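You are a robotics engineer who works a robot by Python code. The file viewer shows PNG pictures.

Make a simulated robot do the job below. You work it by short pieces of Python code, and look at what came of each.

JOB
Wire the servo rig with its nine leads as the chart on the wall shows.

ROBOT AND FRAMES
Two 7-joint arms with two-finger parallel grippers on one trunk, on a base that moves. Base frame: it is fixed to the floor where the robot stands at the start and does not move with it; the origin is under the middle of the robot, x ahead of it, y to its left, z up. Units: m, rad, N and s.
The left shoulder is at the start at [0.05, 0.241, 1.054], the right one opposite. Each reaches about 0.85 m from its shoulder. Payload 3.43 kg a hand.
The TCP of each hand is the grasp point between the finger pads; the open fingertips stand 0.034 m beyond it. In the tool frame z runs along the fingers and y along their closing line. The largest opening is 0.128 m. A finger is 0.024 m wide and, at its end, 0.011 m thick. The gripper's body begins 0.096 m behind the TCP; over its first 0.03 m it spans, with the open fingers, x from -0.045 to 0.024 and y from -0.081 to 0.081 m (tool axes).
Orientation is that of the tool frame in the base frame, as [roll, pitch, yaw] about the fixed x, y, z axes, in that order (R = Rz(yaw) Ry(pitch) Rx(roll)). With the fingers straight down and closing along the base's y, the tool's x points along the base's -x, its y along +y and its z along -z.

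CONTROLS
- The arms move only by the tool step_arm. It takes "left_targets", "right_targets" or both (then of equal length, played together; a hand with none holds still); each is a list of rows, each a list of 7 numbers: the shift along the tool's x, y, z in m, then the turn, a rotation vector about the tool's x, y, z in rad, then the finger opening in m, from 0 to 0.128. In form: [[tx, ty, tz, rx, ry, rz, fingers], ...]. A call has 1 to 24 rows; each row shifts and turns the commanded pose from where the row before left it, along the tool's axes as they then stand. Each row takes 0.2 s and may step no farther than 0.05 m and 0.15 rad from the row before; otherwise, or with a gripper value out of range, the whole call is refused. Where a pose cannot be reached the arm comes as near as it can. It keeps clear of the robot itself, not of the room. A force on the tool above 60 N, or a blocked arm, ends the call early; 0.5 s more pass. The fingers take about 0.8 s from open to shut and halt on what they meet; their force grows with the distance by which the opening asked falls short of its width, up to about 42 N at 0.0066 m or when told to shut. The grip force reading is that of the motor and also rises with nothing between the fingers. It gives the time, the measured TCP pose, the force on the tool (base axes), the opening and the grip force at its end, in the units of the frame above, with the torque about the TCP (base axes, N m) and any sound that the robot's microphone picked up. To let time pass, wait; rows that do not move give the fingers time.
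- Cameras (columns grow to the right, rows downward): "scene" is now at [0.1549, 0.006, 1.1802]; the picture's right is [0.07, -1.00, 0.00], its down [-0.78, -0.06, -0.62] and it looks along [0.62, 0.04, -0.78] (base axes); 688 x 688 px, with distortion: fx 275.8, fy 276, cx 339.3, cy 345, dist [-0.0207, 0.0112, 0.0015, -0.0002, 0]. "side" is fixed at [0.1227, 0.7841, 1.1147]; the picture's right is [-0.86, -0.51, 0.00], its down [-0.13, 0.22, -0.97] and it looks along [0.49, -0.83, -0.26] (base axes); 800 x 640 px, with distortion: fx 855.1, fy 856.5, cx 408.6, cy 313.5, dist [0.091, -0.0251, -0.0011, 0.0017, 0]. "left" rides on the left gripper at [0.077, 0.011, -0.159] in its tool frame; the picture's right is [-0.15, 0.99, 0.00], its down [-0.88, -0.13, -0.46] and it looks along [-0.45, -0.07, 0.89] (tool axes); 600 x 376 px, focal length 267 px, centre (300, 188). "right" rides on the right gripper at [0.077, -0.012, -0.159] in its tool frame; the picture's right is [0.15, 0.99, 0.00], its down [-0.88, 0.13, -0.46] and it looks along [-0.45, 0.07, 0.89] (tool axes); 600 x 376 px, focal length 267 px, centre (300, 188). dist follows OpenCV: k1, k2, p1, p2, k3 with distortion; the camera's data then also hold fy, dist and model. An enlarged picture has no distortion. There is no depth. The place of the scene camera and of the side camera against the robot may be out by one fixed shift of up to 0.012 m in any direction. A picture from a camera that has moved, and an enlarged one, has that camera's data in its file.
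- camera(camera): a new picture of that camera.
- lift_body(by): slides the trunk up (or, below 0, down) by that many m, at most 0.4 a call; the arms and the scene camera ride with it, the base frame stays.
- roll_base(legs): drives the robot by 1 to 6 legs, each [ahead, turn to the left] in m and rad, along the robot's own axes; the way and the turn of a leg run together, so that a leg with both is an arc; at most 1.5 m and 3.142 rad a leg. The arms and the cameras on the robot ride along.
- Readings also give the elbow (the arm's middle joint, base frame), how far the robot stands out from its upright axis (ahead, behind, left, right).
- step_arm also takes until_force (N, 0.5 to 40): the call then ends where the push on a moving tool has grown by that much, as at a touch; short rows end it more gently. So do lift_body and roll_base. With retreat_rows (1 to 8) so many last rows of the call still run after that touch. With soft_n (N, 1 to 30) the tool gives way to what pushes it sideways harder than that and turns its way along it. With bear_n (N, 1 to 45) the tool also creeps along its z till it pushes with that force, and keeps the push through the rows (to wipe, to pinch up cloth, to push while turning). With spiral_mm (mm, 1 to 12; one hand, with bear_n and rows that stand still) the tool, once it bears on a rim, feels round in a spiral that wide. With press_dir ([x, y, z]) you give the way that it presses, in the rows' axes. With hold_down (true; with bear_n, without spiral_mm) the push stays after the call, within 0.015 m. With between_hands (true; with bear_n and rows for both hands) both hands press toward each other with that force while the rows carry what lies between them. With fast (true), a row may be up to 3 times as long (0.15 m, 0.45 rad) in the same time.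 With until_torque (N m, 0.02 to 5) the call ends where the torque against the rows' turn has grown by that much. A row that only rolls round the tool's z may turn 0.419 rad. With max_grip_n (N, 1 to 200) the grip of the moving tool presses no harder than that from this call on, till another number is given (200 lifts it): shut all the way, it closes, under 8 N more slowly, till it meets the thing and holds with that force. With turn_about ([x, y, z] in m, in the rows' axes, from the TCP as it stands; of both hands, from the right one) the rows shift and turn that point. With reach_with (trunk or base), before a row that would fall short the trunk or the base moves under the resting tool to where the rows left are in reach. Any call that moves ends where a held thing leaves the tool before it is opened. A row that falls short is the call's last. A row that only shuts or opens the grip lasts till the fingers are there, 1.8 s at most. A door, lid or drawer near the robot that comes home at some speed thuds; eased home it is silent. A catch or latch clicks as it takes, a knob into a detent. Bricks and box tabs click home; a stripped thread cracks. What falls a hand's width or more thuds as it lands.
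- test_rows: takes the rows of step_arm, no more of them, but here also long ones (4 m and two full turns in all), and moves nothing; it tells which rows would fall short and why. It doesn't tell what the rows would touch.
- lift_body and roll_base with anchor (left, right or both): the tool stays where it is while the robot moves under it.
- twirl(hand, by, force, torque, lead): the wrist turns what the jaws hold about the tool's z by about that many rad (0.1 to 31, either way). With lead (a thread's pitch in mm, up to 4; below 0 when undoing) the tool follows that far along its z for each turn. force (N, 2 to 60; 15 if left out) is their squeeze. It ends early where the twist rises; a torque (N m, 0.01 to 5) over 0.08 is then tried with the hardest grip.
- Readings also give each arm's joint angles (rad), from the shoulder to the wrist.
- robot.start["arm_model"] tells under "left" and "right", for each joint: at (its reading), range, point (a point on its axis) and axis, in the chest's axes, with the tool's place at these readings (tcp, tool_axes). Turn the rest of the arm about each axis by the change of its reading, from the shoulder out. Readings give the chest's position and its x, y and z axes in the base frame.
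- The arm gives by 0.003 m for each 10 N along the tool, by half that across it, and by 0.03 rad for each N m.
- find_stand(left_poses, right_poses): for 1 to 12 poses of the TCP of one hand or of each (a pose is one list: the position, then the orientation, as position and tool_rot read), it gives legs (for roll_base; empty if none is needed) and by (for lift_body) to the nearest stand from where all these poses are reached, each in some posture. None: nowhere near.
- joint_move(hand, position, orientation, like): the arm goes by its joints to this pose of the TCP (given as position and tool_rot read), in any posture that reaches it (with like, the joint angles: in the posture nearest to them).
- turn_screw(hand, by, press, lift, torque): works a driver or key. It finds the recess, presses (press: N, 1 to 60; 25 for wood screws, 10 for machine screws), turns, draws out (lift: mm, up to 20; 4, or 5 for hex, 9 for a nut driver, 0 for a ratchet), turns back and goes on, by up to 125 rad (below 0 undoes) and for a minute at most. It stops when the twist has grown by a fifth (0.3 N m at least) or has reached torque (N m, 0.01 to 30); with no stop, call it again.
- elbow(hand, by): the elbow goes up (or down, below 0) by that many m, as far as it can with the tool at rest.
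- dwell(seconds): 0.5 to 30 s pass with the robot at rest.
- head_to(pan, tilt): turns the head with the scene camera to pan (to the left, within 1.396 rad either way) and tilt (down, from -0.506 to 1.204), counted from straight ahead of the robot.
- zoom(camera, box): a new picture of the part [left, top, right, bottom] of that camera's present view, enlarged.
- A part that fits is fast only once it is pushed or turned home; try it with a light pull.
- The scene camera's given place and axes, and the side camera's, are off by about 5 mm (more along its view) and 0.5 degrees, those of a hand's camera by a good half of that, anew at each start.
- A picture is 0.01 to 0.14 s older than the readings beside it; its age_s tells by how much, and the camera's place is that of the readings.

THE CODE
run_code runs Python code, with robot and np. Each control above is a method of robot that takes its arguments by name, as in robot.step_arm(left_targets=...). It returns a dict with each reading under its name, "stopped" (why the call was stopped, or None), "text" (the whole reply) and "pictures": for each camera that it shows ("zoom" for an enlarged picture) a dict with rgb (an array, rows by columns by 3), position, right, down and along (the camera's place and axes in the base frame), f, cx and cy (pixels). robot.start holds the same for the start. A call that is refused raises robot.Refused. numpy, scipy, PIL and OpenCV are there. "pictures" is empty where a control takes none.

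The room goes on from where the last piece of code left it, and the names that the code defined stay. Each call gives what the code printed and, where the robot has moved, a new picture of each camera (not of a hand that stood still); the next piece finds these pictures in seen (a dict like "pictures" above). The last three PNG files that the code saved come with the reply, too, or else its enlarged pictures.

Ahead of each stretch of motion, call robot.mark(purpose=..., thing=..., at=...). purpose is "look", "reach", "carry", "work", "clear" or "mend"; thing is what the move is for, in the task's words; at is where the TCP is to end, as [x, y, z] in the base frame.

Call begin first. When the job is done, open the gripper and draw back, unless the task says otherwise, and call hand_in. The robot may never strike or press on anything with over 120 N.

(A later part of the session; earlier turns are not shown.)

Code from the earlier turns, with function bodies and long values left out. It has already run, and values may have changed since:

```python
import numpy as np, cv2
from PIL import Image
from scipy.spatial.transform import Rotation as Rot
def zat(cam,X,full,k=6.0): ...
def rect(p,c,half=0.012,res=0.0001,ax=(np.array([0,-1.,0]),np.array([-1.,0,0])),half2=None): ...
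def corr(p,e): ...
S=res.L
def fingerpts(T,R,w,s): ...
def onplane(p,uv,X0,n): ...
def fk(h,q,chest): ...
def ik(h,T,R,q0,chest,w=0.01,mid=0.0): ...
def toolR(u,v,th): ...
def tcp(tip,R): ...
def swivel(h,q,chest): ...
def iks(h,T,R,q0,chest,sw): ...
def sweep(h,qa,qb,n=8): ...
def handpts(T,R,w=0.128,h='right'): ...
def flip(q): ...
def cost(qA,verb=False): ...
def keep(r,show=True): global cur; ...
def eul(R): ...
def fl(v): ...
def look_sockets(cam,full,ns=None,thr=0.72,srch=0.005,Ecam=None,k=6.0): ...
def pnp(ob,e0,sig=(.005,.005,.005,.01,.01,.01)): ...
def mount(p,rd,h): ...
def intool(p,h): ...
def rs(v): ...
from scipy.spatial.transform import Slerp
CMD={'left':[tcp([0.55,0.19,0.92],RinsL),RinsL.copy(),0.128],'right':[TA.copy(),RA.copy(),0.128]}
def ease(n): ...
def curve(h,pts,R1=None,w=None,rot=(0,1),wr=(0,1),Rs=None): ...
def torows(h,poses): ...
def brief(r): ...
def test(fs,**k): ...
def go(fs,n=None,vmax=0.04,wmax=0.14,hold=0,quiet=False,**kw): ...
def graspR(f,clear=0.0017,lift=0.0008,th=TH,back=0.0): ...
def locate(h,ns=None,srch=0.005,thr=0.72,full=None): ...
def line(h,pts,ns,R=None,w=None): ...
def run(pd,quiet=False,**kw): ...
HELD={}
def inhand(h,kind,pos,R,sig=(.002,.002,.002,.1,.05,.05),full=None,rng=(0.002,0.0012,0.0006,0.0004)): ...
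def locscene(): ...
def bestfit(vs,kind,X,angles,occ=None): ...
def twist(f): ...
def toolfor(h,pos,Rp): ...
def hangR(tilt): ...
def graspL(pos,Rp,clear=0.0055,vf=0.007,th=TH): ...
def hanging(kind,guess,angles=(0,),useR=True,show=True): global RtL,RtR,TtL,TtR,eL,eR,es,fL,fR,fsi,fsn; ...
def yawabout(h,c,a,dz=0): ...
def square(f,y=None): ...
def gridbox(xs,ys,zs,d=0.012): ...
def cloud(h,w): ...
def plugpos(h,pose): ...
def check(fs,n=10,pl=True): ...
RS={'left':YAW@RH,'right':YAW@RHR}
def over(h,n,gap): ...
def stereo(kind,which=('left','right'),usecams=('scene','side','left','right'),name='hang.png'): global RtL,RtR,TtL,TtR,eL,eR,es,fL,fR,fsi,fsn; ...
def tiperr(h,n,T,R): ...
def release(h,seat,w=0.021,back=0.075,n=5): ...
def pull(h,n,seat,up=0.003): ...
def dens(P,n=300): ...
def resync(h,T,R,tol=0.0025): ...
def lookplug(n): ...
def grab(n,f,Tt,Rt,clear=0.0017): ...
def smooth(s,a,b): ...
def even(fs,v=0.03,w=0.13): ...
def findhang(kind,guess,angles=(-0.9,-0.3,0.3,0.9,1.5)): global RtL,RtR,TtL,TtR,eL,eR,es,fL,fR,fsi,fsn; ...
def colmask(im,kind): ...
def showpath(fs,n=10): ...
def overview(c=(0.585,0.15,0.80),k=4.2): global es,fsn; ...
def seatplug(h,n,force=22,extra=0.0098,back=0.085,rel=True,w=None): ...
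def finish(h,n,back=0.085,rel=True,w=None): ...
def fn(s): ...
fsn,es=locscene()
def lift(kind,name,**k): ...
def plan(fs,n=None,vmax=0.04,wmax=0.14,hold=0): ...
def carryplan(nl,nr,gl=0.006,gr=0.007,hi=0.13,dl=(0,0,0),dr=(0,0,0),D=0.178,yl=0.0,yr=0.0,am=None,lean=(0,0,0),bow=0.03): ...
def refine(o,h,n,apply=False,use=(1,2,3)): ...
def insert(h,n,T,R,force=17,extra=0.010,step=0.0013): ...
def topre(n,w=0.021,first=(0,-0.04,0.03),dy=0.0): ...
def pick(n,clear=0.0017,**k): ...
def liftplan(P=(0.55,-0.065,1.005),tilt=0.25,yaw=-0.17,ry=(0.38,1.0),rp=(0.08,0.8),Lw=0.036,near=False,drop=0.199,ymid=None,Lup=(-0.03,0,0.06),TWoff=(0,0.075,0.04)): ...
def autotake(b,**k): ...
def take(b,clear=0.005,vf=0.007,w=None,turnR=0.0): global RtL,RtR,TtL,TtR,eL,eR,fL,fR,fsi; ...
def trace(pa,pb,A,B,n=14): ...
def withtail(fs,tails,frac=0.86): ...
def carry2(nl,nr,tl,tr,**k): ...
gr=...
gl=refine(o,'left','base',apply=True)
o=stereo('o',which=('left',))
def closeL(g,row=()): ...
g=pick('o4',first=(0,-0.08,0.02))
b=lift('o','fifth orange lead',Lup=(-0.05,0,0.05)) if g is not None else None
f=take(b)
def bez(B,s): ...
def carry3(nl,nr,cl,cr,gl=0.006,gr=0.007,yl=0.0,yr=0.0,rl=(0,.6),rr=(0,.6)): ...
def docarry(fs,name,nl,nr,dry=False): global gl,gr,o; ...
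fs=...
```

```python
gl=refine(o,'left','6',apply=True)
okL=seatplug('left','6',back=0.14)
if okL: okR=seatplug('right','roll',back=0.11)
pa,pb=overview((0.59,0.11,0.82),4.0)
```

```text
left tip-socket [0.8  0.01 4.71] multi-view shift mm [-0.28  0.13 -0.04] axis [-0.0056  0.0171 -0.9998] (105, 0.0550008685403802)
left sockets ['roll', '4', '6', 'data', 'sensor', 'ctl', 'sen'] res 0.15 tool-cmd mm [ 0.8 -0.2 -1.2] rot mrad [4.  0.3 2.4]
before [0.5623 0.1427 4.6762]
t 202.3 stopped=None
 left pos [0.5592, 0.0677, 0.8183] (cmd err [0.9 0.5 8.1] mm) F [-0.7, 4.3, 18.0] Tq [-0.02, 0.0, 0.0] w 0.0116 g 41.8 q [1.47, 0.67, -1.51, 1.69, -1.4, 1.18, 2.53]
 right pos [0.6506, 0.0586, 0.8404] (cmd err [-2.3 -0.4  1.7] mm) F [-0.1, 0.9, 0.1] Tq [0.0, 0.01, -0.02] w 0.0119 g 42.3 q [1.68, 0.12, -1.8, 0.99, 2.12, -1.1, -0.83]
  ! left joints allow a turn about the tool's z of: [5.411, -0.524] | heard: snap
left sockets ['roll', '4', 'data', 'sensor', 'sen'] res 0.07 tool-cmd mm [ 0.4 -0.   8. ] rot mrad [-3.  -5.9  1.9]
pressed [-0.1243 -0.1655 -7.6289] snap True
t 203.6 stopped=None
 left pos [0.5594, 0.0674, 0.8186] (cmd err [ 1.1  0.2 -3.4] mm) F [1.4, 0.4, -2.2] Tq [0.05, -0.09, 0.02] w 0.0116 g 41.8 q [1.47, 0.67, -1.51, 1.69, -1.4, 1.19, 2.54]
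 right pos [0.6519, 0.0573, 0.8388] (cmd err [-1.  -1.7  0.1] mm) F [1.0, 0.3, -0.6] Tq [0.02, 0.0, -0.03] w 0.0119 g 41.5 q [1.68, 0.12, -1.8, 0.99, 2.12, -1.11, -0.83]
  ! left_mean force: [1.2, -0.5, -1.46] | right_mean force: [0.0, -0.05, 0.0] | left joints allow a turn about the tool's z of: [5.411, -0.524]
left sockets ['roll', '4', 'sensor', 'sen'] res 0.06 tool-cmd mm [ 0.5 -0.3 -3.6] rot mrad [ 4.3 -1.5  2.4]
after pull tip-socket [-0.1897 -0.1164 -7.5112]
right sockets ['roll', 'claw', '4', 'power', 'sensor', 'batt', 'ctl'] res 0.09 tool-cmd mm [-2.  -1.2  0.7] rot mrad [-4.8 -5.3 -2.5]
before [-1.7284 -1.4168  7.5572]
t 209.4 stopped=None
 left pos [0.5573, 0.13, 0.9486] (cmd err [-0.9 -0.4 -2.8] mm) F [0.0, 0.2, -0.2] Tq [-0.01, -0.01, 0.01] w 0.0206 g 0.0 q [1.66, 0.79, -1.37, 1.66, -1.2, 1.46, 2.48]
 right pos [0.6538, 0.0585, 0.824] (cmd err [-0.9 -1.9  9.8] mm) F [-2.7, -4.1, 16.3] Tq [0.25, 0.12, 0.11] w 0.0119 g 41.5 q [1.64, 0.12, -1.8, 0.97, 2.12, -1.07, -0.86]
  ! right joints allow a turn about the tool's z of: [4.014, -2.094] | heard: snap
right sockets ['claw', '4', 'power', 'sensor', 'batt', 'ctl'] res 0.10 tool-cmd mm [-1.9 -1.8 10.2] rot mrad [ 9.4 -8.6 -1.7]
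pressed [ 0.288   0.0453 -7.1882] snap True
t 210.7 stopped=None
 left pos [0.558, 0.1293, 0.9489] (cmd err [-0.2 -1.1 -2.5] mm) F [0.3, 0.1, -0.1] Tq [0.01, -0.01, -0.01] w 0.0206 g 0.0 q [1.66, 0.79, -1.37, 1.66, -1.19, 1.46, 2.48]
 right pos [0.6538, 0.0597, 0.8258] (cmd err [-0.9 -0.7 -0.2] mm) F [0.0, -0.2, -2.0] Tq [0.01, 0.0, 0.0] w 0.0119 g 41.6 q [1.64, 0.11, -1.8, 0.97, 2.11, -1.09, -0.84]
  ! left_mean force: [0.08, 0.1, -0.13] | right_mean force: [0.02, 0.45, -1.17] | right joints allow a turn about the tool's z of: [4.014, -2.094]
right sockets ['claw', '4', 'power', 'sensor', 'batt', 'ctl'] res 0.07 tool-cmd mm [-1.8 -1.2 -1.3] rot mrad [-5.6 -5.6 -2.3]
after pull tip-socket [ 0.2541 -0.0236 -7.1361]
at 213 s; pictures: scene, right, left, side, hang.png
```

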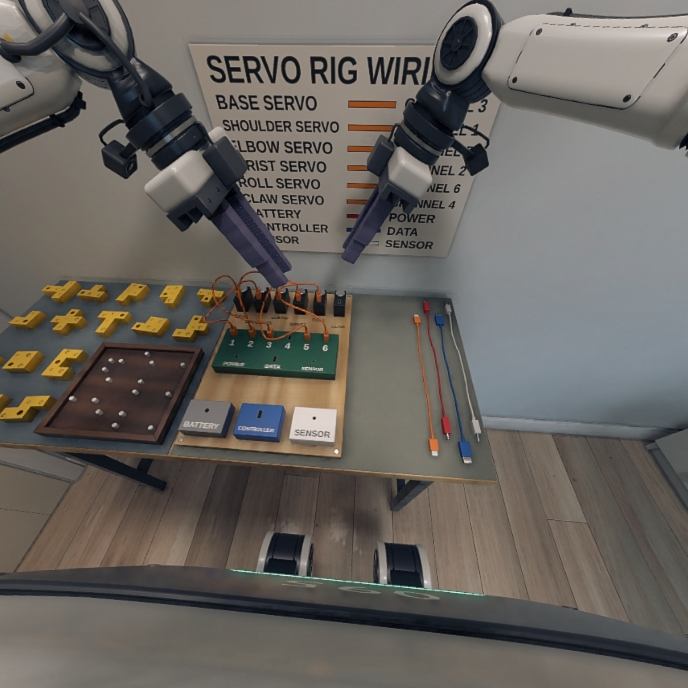

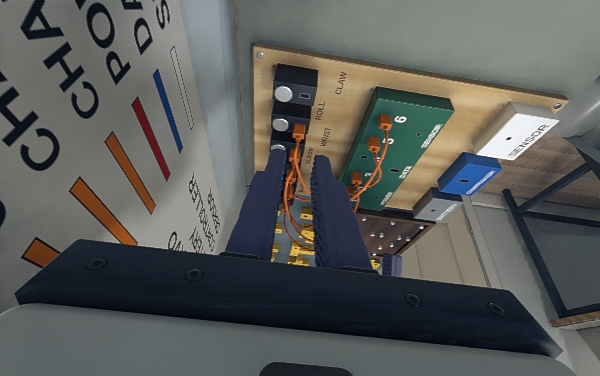

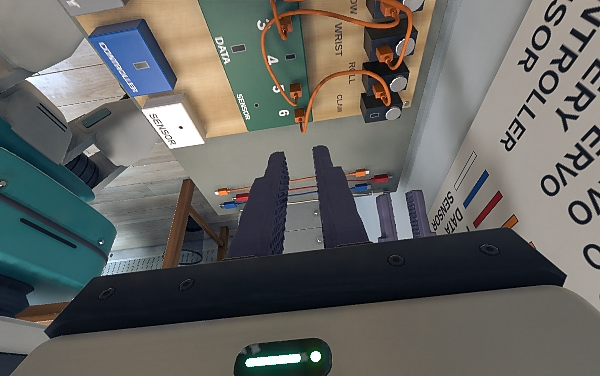

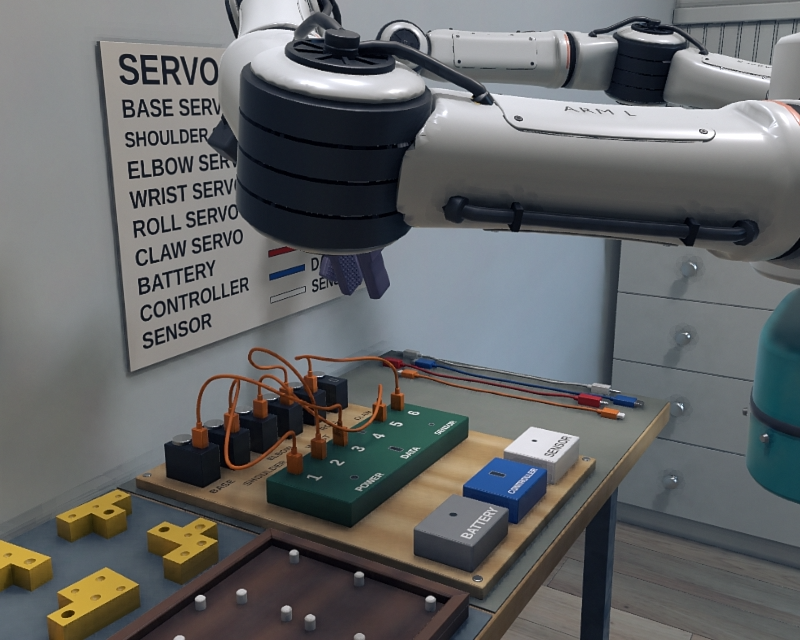

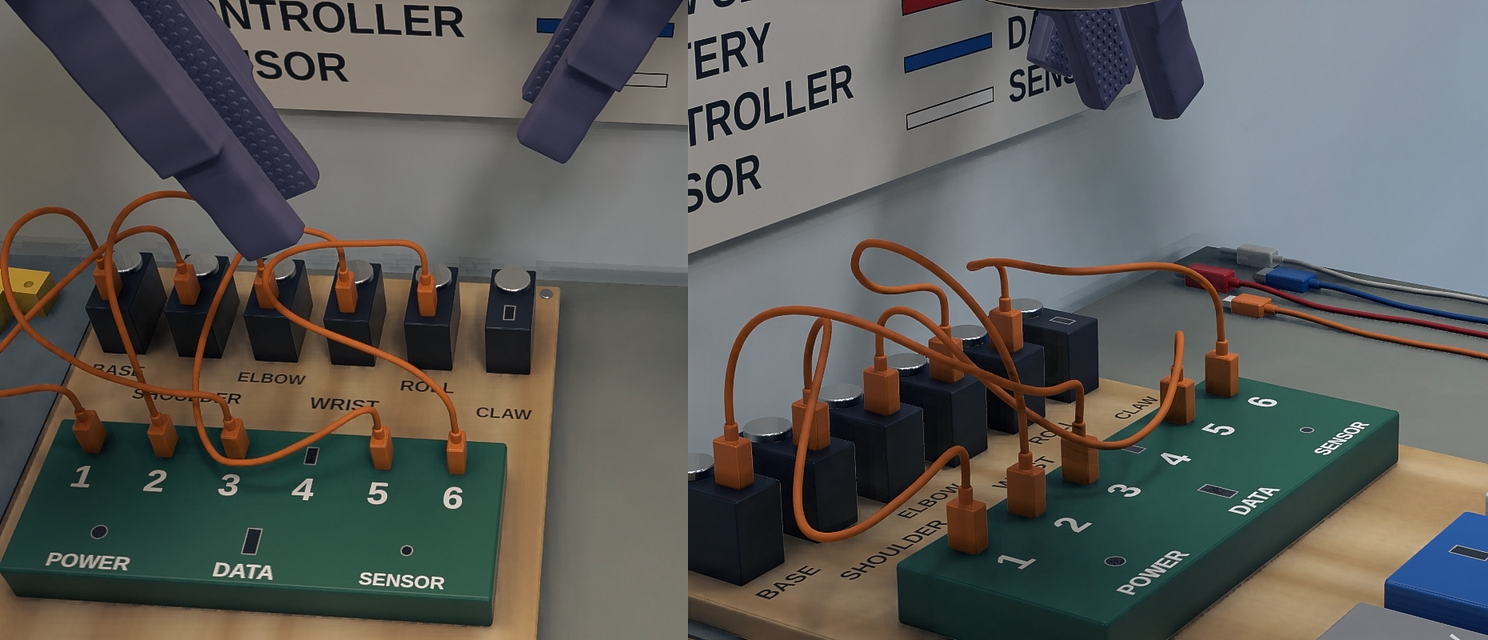

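```python
print('R-6'); trace(pa,pb,[(424,272),(417,250),(385,243),(325,244),(282,265),(273,295),(300,320),(360,345),(420,372),(449,400),(456,430)],np.array([(1005,297),(1001,272),(975,265),(968,266),(985,261),(1040,267),(1110,270),(1170,268),(1208,288),(1221,340)])-[688,0],12)
p=corr(zat('scene',[0.66,-0.165,0.745],corr(fsn,es),6),es)
im,X=rect(p,[0.66,-0.165,0.7435],0.05,0.00015,half2=0.065); im=im.copy(); n=im.shape[1]//2; m=im.shape[0]//2
for y in np.arange(-0.21,-0.115,0.01):
    j=int(round((-0.165-y)/0.00015))+n; cv2.line(im,(j,0),(j,im.shape[0]),(255,255,0),1); cv2.putText(im,'%d'%round(y*1000),(j+2,14),0,0.4,(255,255,255))
for x in np.arange(0.60,0.725,0.02):
    i=int(round((0.66-x)/0.00015))+m; cv2.line(im,(0,i),(im.shape[1],i),(0,255,255),1); cv2.putText(im,'%d'%round(x*1000),(2,i-3),0,0.4,(255,255,255))
Image.fromarray(im).save('hang.png')
```

```text
R-6
[[0.652, 0.081, 0.812], [0.636, 0.078, 0.826]]
[[0.654, 0.091, 0.828], [0.651, 0.091, 0.831]]
[[0.647, 0.11, 0.834], [0.645, 0.11, 0.835]]
[[0.637, 0.126, 0.84], [0.636, 0.126, 0.841]]
[[0.616, 0.138, 0.847], [0.613, 0.137, 0.85]]
[[0.588, 0.138, 0.85]]
[[0.576, 0.122, 0.847]]
[[0.57, 0.105, 0.845]]
[[0.567, 0.089, 0.841]]
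[[0.565, 0.074, 0.834]]
[[0.561, 0.06, 0.823]]
[[0.559, 0.056, 0.801]]
at 213 s; pictures: hang.png
```

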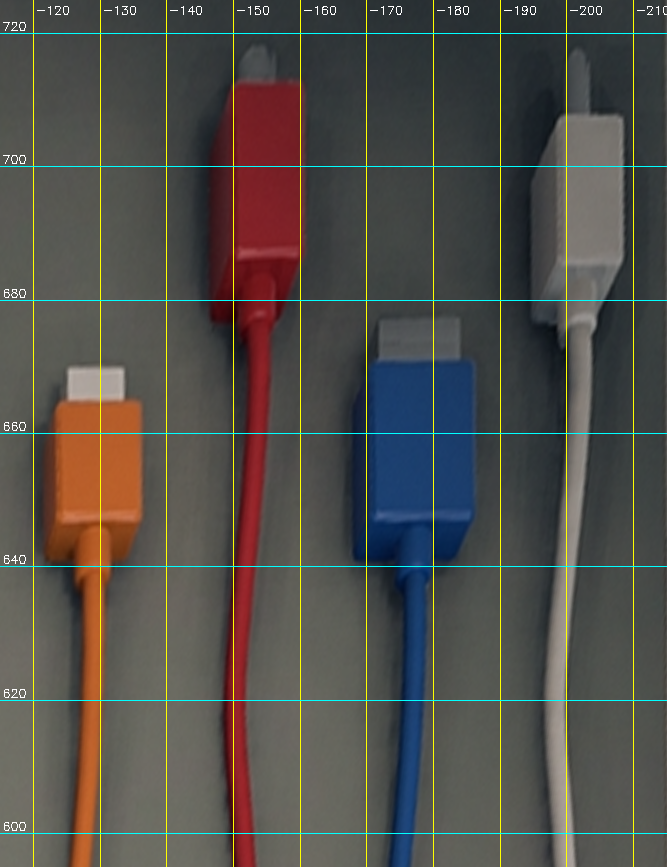

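```python
g=pick('o6',first=(-0.02,-0.06,0.01),w=0.0185)
b=lift('o','sixth orange lead',near=True,yaw=-0.30,TWoff=(0,0.075,0.05)) if g is not None else None
```

```text
s, hand gap, xmax, zminL, zminR, plug distance
[[0.    0.1   0.2   0.3   0.4   0.5   0.6   0.7   0.8   0.9   1.   ]
 [0.085 0.11  0.141 0.155 0.152 0.14  0.138 0.148 0.162 0.166 0.17 ]
 [0.729 0.717 0.697 0.672 0.655 0.651 0.648 0.647 0.647 0.65  0.651]
 [0.916 0.916 0.916 0.916 0.916 0.916 0.916 0.916 0.916 0.916 0.916]
 [0.892 0.891 0.884 0.874 0.858 0.841 0.824 0.808 0.794 0.775 0.761]]
19 rows: every row is in reach
t 216.9 stopped=None
 left pos [0.5582, 0.1296, 0.9486] (cmd err [-0.  -0.8 -2.8] mm) F [-0.4, -0.2, 0.1] Tq [0.02, 0.02, -0.03] w 0.0206 g 0.1 q [1.67, 0.79, -1.37, 1.66, -1.19, 1.47, 2.48]
 right pos [0.6139, -0.1305, 0.7876] (cmd err [-1.4 -2.   0.3] mm) F [-1.0, 0.1, 0.2] Tq [0.01, 0.03, 0.0] w 0.0187 g 0.1 q [1.67, 0.51, -2.25, 2.11, 0.18, -1.38, -1.02]
  ! right joints allow a turn about the tool's z of: [5.76, -2.269]
right sockets ['claw'] res 0.00 tool-cmd mm [-2.4 -3.3  0.5] rot mrad [-3.3 -0.2 -2.1]
plug [ 0.6601 -0.1288  0.7446] [ 0.9999  0.0083 -0.0063] (60, 0.02733003889855039) moved mm [-0.555  -0.3611 -0.0068]
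t 219.8 stopped=None
 left pos [0.558, 0.1295, 0.9488] (cmd err [-0.2 -0.9 -2.6] mm) F [-0.5, 0.3, 0.4] Tq [-0.01, -0.03, 0.0] w 0.0206 g 0.1 q [1.67, 0.79, -1.37, 1.66, -1.19, 1.47, 2.48]
 right pos [0.624, -0.128, 0.7677] (cmd err [-1.1 -2.2  1.1] mm) F [-0.6, -0.2, -0.1] Tq [0.01, 0.01, 0.03] w 0.0119 g 41.8 q [1.58, 0.52, -2.21, 2.04, 0.12, -1.34, -1.05]
  ! left_mean force: [0.21, 0.23, 0.32] | right_mean force: [0.06, 0.31, 0.29] | right joints allow a turn about the tool's z of: [5.76, -2.269]
right sockets ['claw'] res 0.00 tool-cmd mm [-1.8 -2.8  0.5] rot mrad [-3.1  0.1  3.8]
held [-0.0024  0.0001  0.0434] [0.4628 0.0038 0.8865] (31, 0.01993264344590038)
s, hand gap, xmax, zminL, zminR, plug distance
[[0.    0.1   0.2   0.3   0.4   0.5   0.6   0.7   0.8   0.9   1.   ]
 [0.174 0.163 0.158 0.159 0.17  0.17  0.178 0.197 0.191 0.163 0.127]
 [0.661 0.655 0.646 0.635 0.632 0.648 0.672 0.664 0.645 0.626 0.624]
 [0.916 0.916 0.916 0.916 0.916 0.916 0.916 0.905 0.889 0.872 0.861]
 [0.74  0.777 0.815 0.853 0.89  0.924 0.954 0.977 0.993 1.005 1.011]]
max turn 0.1381171275121407
24 rows: every row is in reach
t 225.0 stopped=None
 left pos [0.5506, 0.0681, 0.8945] (cmd err [ 0.6 -0.3 -2.7] mm) F [-0.7, 0.4, -0.1] Tq [-0.02, 0.02, 0.04] w 0.0356 g 0.0 q [1.58, 0.69, -1.42, 1.72, -1.29, 1.31, 2.58]
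 right pos [0.5456, -0.0772, 1.0459] (cmd err [-0.8 -0.1 -0.7] mm) F [-0.5, -0.8, -0.2] Tq [-0.01, -0.02, 0.01] w 0.0119 g 42.5 q [2.25, 0.48, -1.82, 1.52, 2.22, -1.47, -0.28]
  ! left joints allow a turn about the tool's z of: [5.585, -0.349] | right joints allow a turn about the tool's z of: [3.665, -2.793]
left sockets ['claw', '4', 'sensor', 'ctl', 'sen'] res 0.04 tool-cmd mm [-0.  -0.7 -1.8] rot mrad [ 0.8 -0.3 -4.8]
right sockets ['claw', 'data', 'sensor', 'batt', 'ctl', 'sen'] res 0.04 tool-cmd mm [-1.8 -0.7 -0.4] rot mrad [-3.  -0.7  2. ]
blob [ 0.5486 -0.0296  0.813 ] 3.974443256855011
hanging [ 0.5486 -0.0299  0.8036] [-0.0251 -0.0413 -0.9988] twist 93.6 (317, 0.07484787859360431)
at 227 s; pictures: scene, right, left, side, hang.png
```

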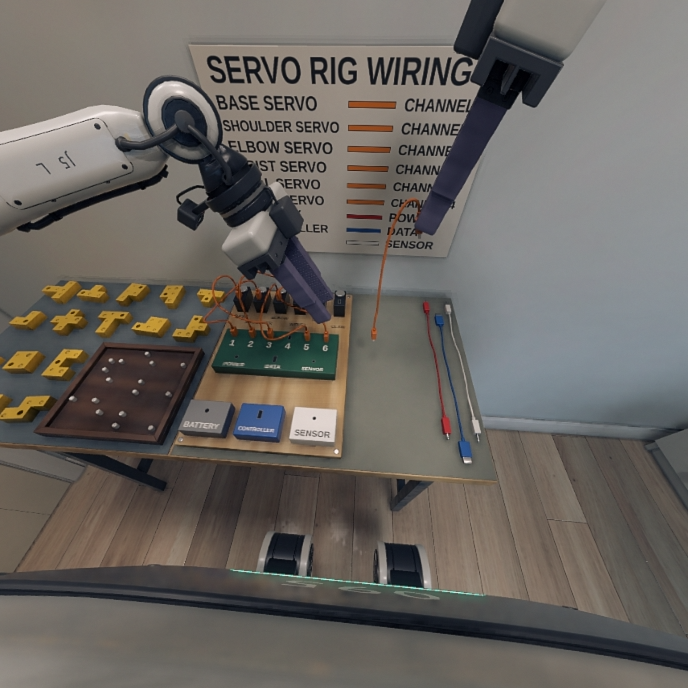

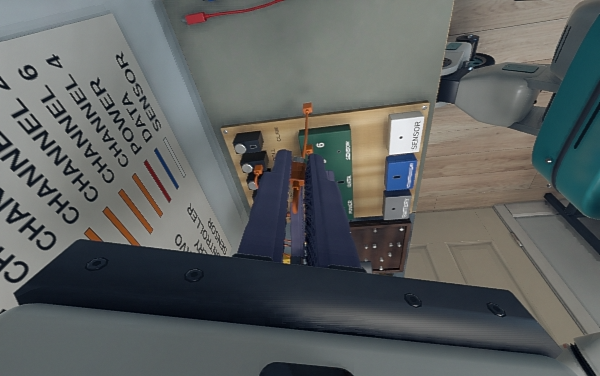

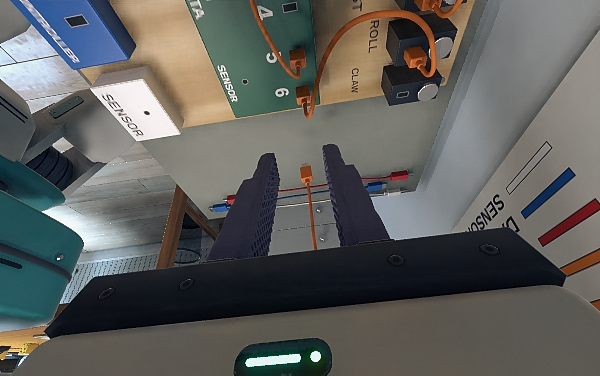

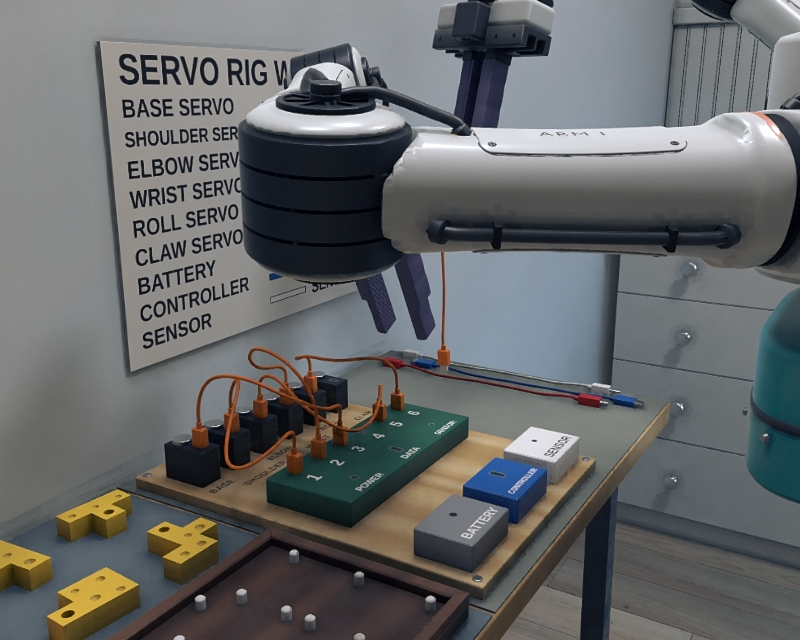

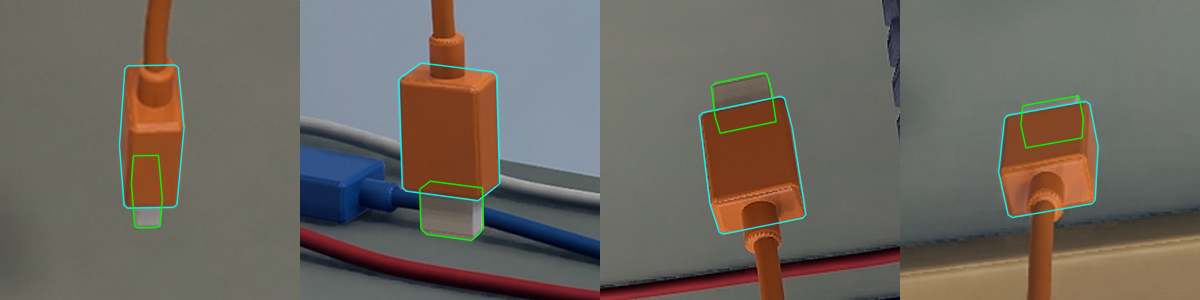

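```python
import inspect
pa,pb=overview()
```

```text
at 227 s; pictures: hang.png
```

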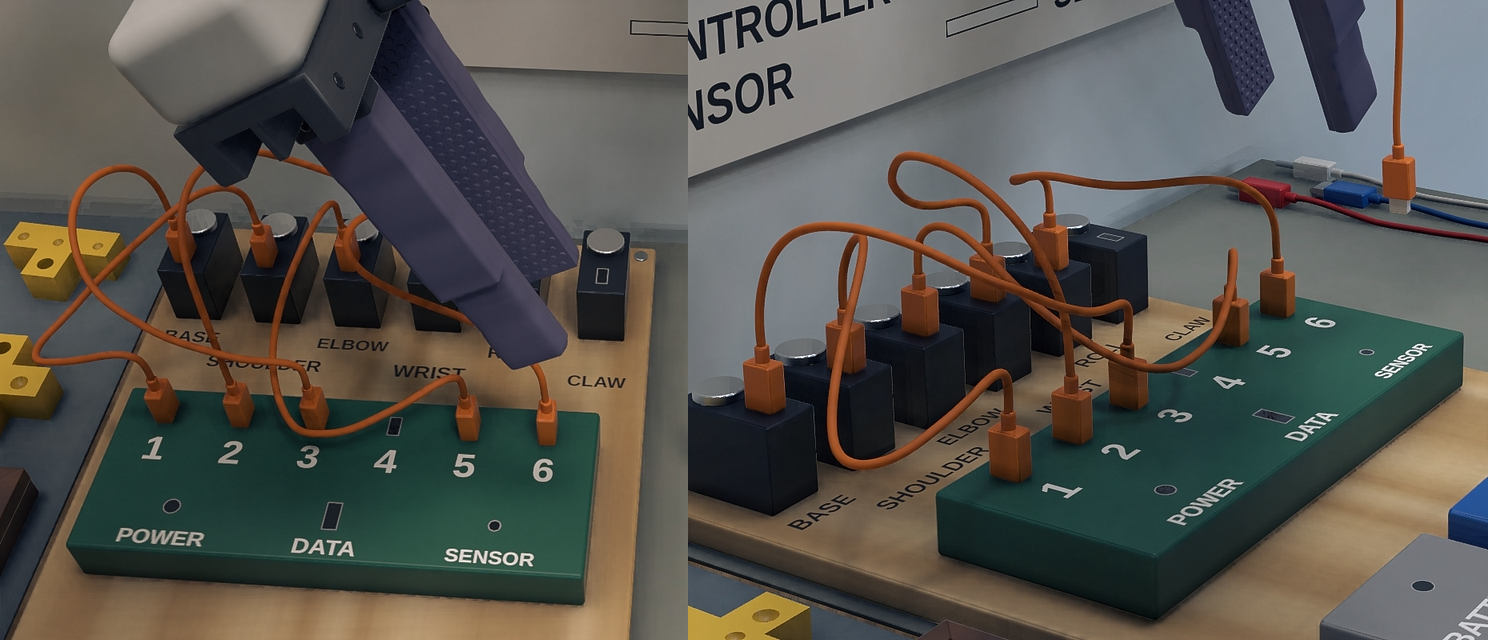

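```python
f=take(b)
print(CMD)
```

```text
left sockets ['claw', 'sen'] res 0.01 tool-cmd mm [ 0.1 -0.6 -2.4] rot mrad [ 8.   0.7 -1.2]
right sockets ['claw', 'sensor', 'batt', 'ctl', 'sen'] res 0.03 tool-cmd mm [-1.9 -0.4 -0. ] rot mrad [-3.2 -0.7  2.1]
in tool [0.0097 0.0018 0.0414] off mm [ 1.5581  1.8095 -0.2801] twist 93.9 (226, 0.05913936211177945)
t 230.0 stopped=None
 left pos [0.5491, -0.0174, 0.844] (cmd err [ 1.2 -0.6 -3.1] mm) F [0.8, -0.3, -0.3] Tq [0.0, -0.01, 0.04] w 0.0117 g 41.9 q [1.53, 0.47, -1.52, 1.67, -1.45, 1.15, 2.8]
 right pos [0.5454, -0.0776, 1.0461] (cmd err [-1.  -0.5 -0.5] mm) F [-0.3, 0.1, 0.1] Tq [0.02, 0.01, -0.01] w 0.0119 g 42.2 q [2.25, 0.49, -1.82, 1.52, 2.22, -1.47, -0.28]
  ! left_mean force: [-0.16, -0.35, 0.05] | right_mean force: [0.02, -0.04, 0.49] | left joints allow a turn about the tool's z of: [5.76, -0.175]
held [ 0.0096 -0.0004  0.0414] [ 0.4263 -0.0005  0.9046] (14, 0.047756033669599574)
{'left': [array([ 0.5479, -0.0168,  0.8471]), array([[-0.0548,  0.9981,  0.0291],
       [ 0.8812,  0.062 , -0.4686],
       [-0.4695,  0.    , -0.8829]]), 0.0], 'right': [array([ 0.5464, -0.0771,  1.0466]), array([[-0.2871, -0.9553,  0.0699],
       [-0.9283,  0.2955,  0.2259],
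       [-0.2364, -0.    , -0.9716]]), 0.0]}
at 230 s; pictures: scene, left, side, hang.png
```

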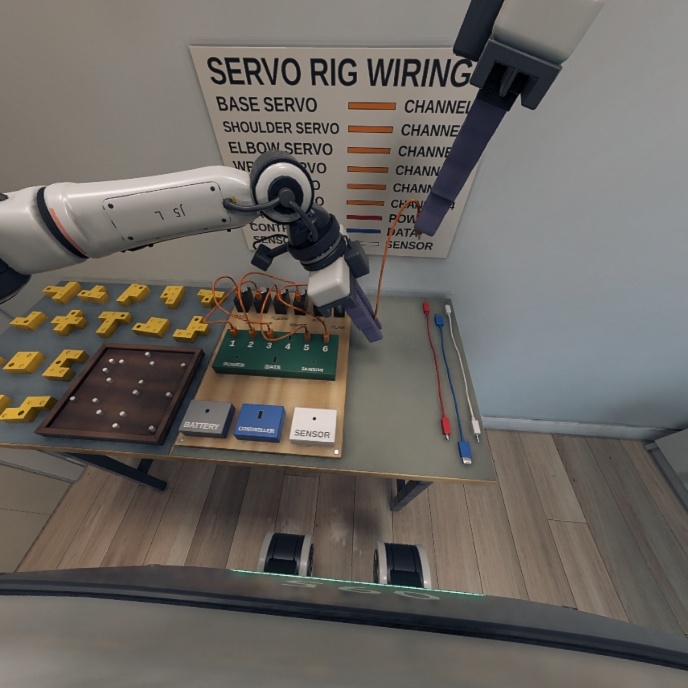

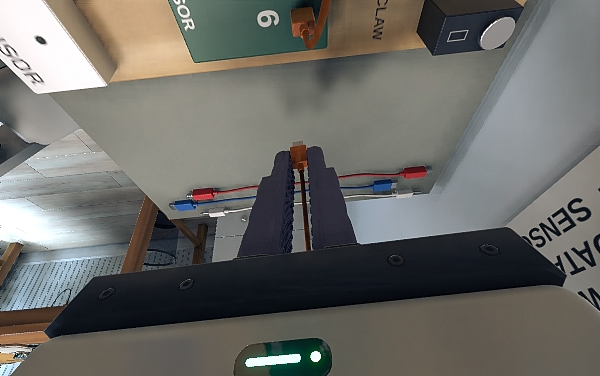

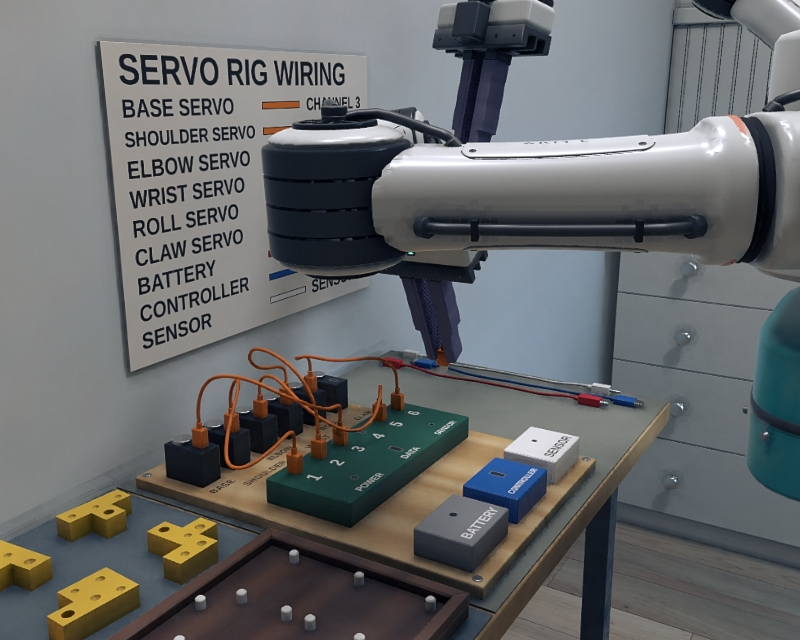

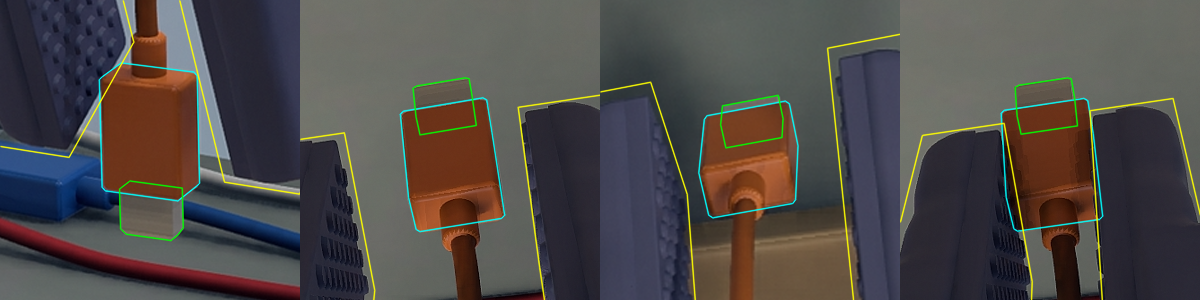

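```python
cl=[(0.549,-0.02,0.90),(0.553,0.06,0.95),(0.559,0.20,0.96),(0.559,0.168,0.87),(0.5585,0.142,0.825)]
cr=[(0.56,-0.11,1.03),(0.60,-0.06,1.0),(0.63,0.04,0.95),(0.645,0.04,0.88),(0.652,0.03,0.83)]
fs=carry3('4','claw',cl,cr)
docarry(fs,'claw lead','4','claw',dry=True)
```

```text
s, hand gap, xmax, zminL, zminR, plug distance
[[0.    0.083 0.167 0.25  0.333 0.417 0.5   0.583 0.667 0.75  0.833 0.917 1.   ]
 [0.065 0.07  0.086 0.108 0.109 0.11  0.112 0.114 0.112 0.108 0.101 0.094 0.085]
 [0.62  0.626 0.638 0.652 0.667 0.681 0.694 0.705 0.713 0.719 0.724 0.726 0.727]
 [0.811 0.854 0.887 0.91  0.923 0.926 0.919 0.904 0.884 0.86  0.836 0.815 0.796]
 [1.011 1.017 1.015 1.004 0.988 0.967 0.942 0.916 0.889 0.864 0.84  0.819 0.803]
 [0.202 0.175 0.154 0.142 0.139 0.142 0.147 0.15  0.15  0.147 0.142 0.136 0.129]]
[[ 0.548  0.549  0.55   0.552  0.553  0.555  0.556  0.557  0.558  0.558  0.559  0.559  0.558]
 [-0.028 -0.017  0.007  0.038  0.072  0.104  0.129  0.145  0.152  0.151  0.144  0.135  0.126]
 [ 0.806  0.848  0.882  0.905  0.918  0.92   0.913  0.898  0.878  0.854  0.831  0.809  0.79 ]
 [ 0.55   0.558  0.569  0.583  0.596  0.609  0.621  0.631  0.639  0.645  0.649  0.652  0.653]
 [-0.065 -0.078 -0.076 -0.062 -0.042 -0.02  -0.     0.016  0.026  0.032  0.035  0.036  0.039]
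 [ 1.005  1.012  1.01   1.     0.984  0.964  0.94   0.914  0.888  0.862  0.838  0.818  0.801]]
16 rows: every row is in reach
not run 0.7272620698405049 0.20241173582207764
at 230 s; pictures: scene, side
```

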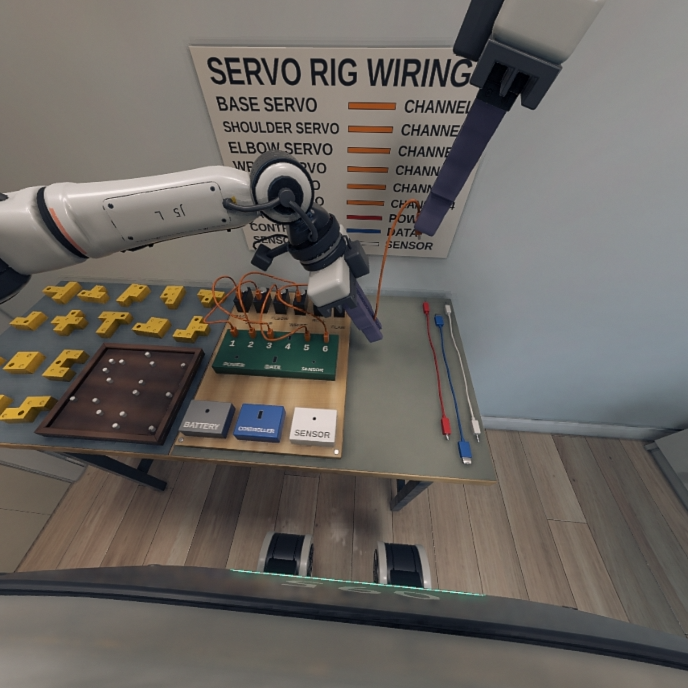

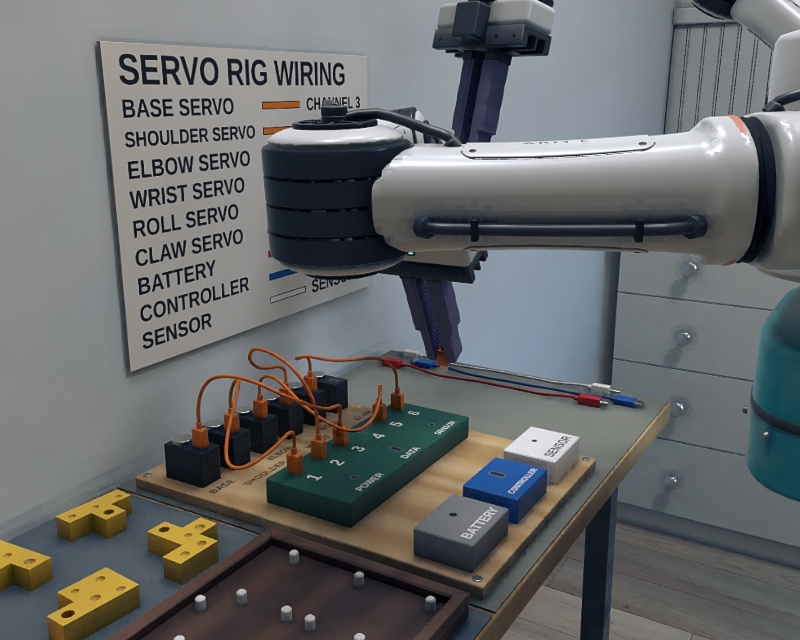

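```python
cl=[(0.549,-0.02,0.90),(0.553,0.06,0.95),(0.557,0.22,0.96),(0.557,0.18,0.87),(0.558,0.143,0.825)]
fs=carry3('4','claw',cl,cr)
docarry(fs,'claw servo lead','4','claw')
```

```text
s, hand gap, xmax, zminL, zminR, plug distance
[[0.    0.083 0.167 0.25  0.333 0.417 0.5   0.583 0.667 0.75  0.833 0.917 1.   ]
 [0.065 0.071 0.087 0.111 0.114 0.117 0.121 0.123 0.121 0.114 0.105 0.095 0.085]
 [0.62  0.626 0.638 0.652 0.667 0.681 0.694 0.705 0.713 0.719 0.724 0.726 0.727]
 [0.811 0.854 0.887 0.91  0.923 0.926 0.919 0.904 0.884 0.86  0.836 0.815 0.796]
 [1.011 1.017 1.015 1.004 0.988 0.967 0.942 0.916 0.889 0.864 0.84  0.819 0.803]
 [0.202 0.175 0.154 0.144 0.144 0.149 0.155 0.159 0.158 0.153 0.146 0.138 0.129]]
[[ 0.548  0.549  0.55   0.551  0.553  0.554  0.555  0.556  0.557  0.557  0.558  0.558  0.558]
 [-0.028 -0.016  0.008  0.041  0.078  0.111  0.138  0.155  0.161  0.158  0.148  0.136  0.126]
 [ 0.806  0.848  0.882  0.905  0.918  0.92   0.913  0.898  0.878  0.854  0.831  0.809  0.79 ]
 [ 0.55   0.558  0.569  0.583  0.596  0.609  0.621  0.631  0.639  0.645  0.649  0.652  0.653]
 [-0.065 -0.078 -0.076 -0.062 -0.042 -0.02  -0.     0.016  0.026  0.032  0.035  0.036  0.039]
 [ 1.005  1.012  1.01   1.     0.984  0.964  0.94   0.914  0.888  0.862  0.838  0.818  0.801]]
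16 rows: every row is in reach
t 233.6 stopped=None
 left pos [0.5596, 0.1354, 0.8288] (cmd err [ 0.8  0.5 -2.8] mm) F [-0.2, 0.4, -0.5] Tq [-0.03, 0.03, -0.01] w 0.0118 g 42.1 q [1.48, 0.82, -1.47, 1.71, -1.35, 1.27, 2.42]
 right pos [0.651, 0.0153, 0.8388] (cmd err [-2.2 -1.1  0.3] mm) F [0.3, 0.1, 0.4] Tq [0.02, -0.01, -0.04] w 0.0119 g 42.1 q [1.7, 0.25, -1.84, 1.1, 2.15, -1.09, -0.87]
  ! left joints allow a turn about the tool's z of: [5.411, -0.524] | right joints allow a turn about the tool's z of: [4.189, -2.094]
left sockets ['claw', 'power', 'data', 'sensor', 'ctl', 'sen'] res 0.08 tool-cmd mm [-0.5 -0.3 -1.9] rot mrad [ 4.1 -3.2 -2.3]
right sockets ['claw', '4', 'data', 'sensor', 'batt', 'ctl', 'sen'] res 0.05 tool-cmd mm [-2.7 -1.6  0.4] rot mrad [-2.  -7.   1.5]
left tip-socket [-0.32 -0.09  4.05] multi-view shift mm [-0.07  0.14  0.01] axis [-0.0104  0.0085 -0.9999] (125, 0.06815493531113513)
right tip-socket [-2.41 -1.74  7.34] multi-view shift mm [ 0.18 -0.39  0.05] axis [ 0.0092 -0.0023 -1.    ] (86, 0.06492801353298867)
at 234 s; pictures: scene, right, left, side, hang.png
```

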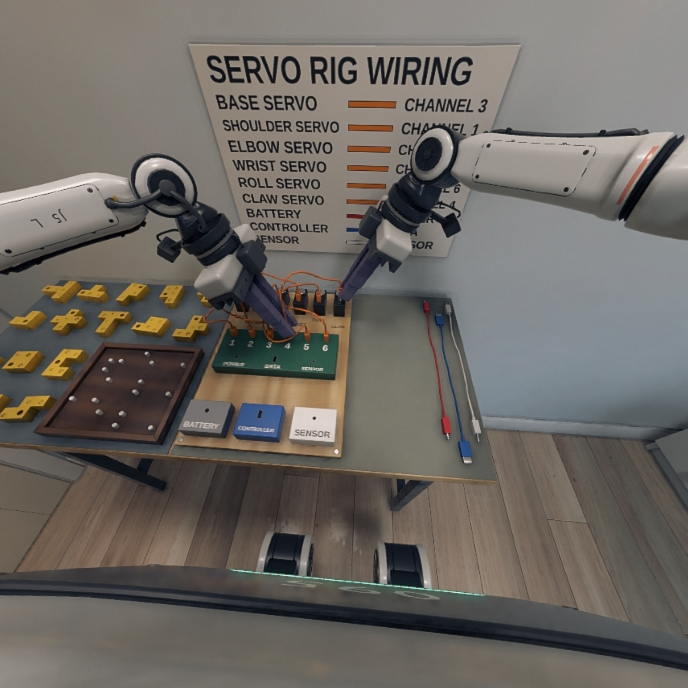

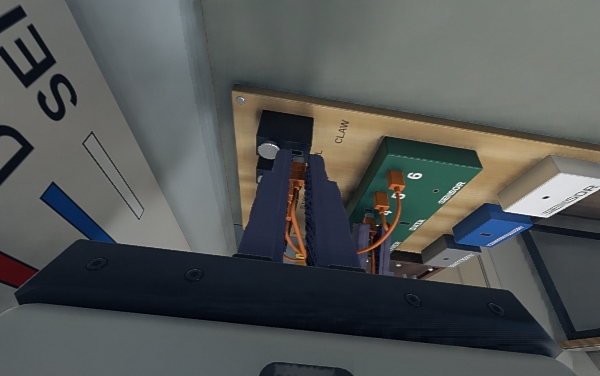

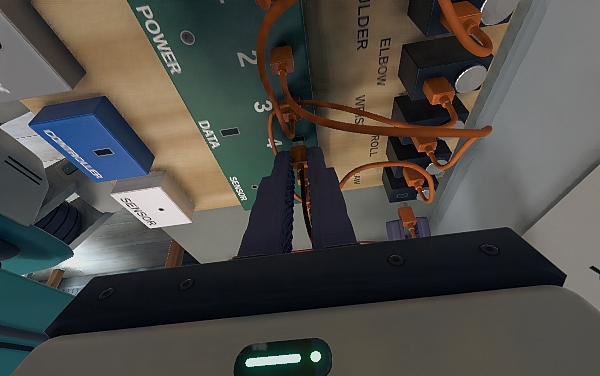

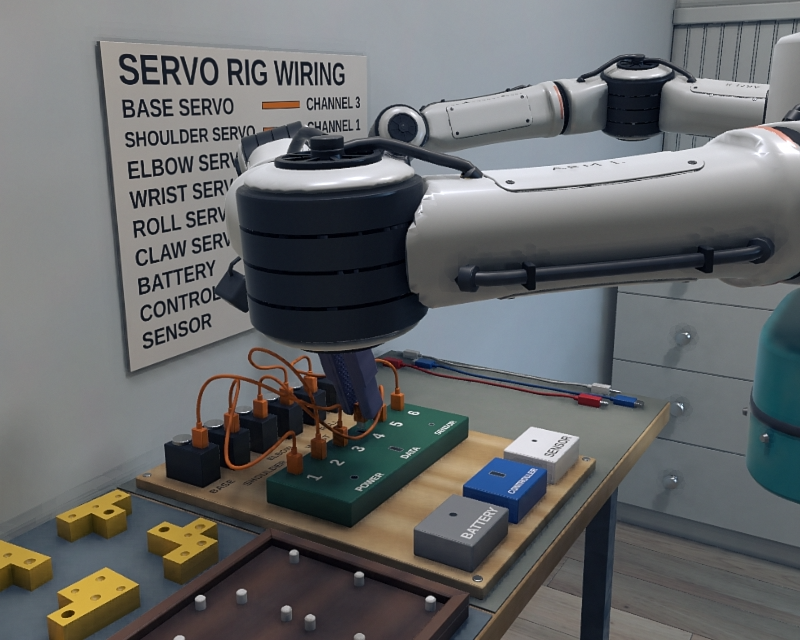

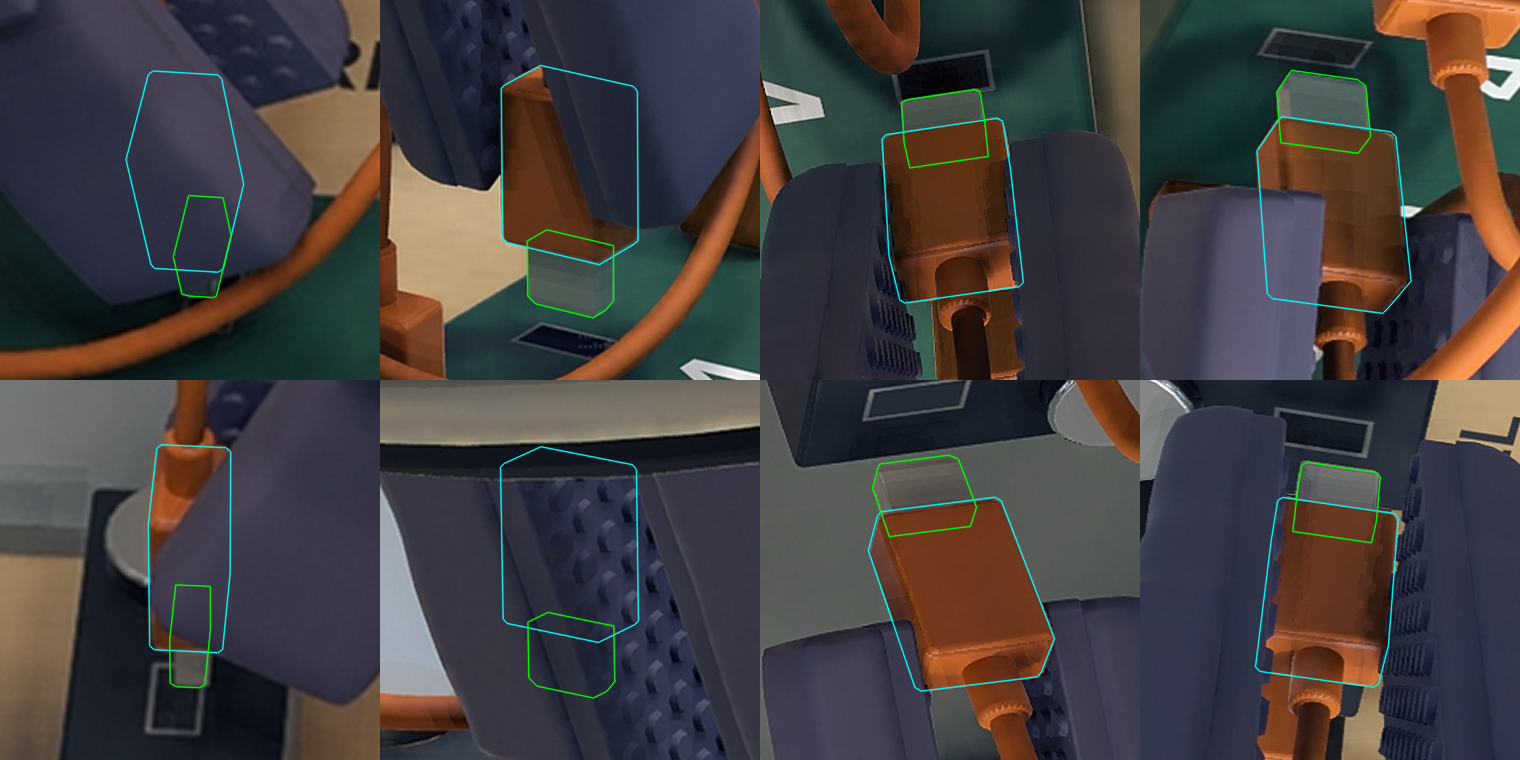

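```python
refine(o,'left','4',apply=True)
ok=seatplug('left','4',back=0.14); print(ok)
pa,pb=overview()
```

```text
left tip-socket [-0.32 -0.09  4.05] multi-view shift mm [-0.07  0.14  0.01] axis [-0.0104  0.0085 -0.9999] (125, 0.06815493531113513)
left sockets ['claw', 'power', 'data', 'sensor', 'ctl', 'sen'] res 0.08 tool-cmd mm [-0.5 -0.3 -1.9] rot mrad [ 4.1 -3.2 -2.3]
before [-0.2937  0.0546  4.0547]
t 237.5 stopped=None
 left pos [0.5606, 0.1351, 0.8175] (cmd err [1.5 0.2 6.9] mm) F [-4.0, 5.2, 16.6] Tq [0.04, 0.1, -0.05] w 0.0118 g 41.7 q [1.45, 0.82, -1.48, 1.71, -1.37, 1.25, 2.4]
 right pos [0.6497, 0.0142, 0.8399] (cmd err [-3.5 -2.2  1.4] mm) F [-0.4, 0.3, -0.1] Tq [-0.02, -0.01, 0.0] w 0.0119 g 41.6 q [1.7, 0.25, -1.84, 1.1, 2.15, -1.09, -0.87]
  ! left joints allow a turn about the tool's z of: [5.411, -0.524] | heard: snap
left sockets ['claw', 'power', 'data', 'sensor', 'ctl', 'sen'] res 0.05 tool-cmd mm [-0.3 -0.1  7.7] rot mrad [-0.6 -6.9 -2. ]
pressed [ 0.3885 -0.0707 -7.3227] snap True
t 238.8 stopped=None
 left pos [0.5608, 0.1346, 0.8177] (cmd err [ 1.7 -0.3 -4.7] mm) F [-0.8, 1.8, -6.5] Tq [0.13, -0.02, 0.0] w 0.0118 g 42.5 q [1.46, 0.82, -1.48, 1.71, -1.37, 1.26, 2.42]
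 right pos [0.6505, 0.0146, 0.8381] (cmd err [-2.7 -1.8 -0.4] mm) F [0.7, 0.2, 0.3] Tq [0.0, 0.01, 0.02] w 0.0119 g 42.3 q [1.7, 0.25, -1.84, 1.1, 2.15, -1.09, -0.87]
  ! left_mean force: [0.53, 1.45, -6.87] | right_mean force: [-0.41, 0.14, 0.06] | left joints allow a turn about the tool's z of: [5.411, -0.524]
left sockets ['claw', 'power', 'data', 'sensor', 'ctl', 'sen'] res 0.09 tool-cmd mm [-0.1 -0.5 -3.9] rot mrad [ 9.2 -1.4 -2. ]
after pull tip-socket [ 0.312   0.0039 -7.1685]
True
at 241 s; pictures: scene, left, side, hang.png
```

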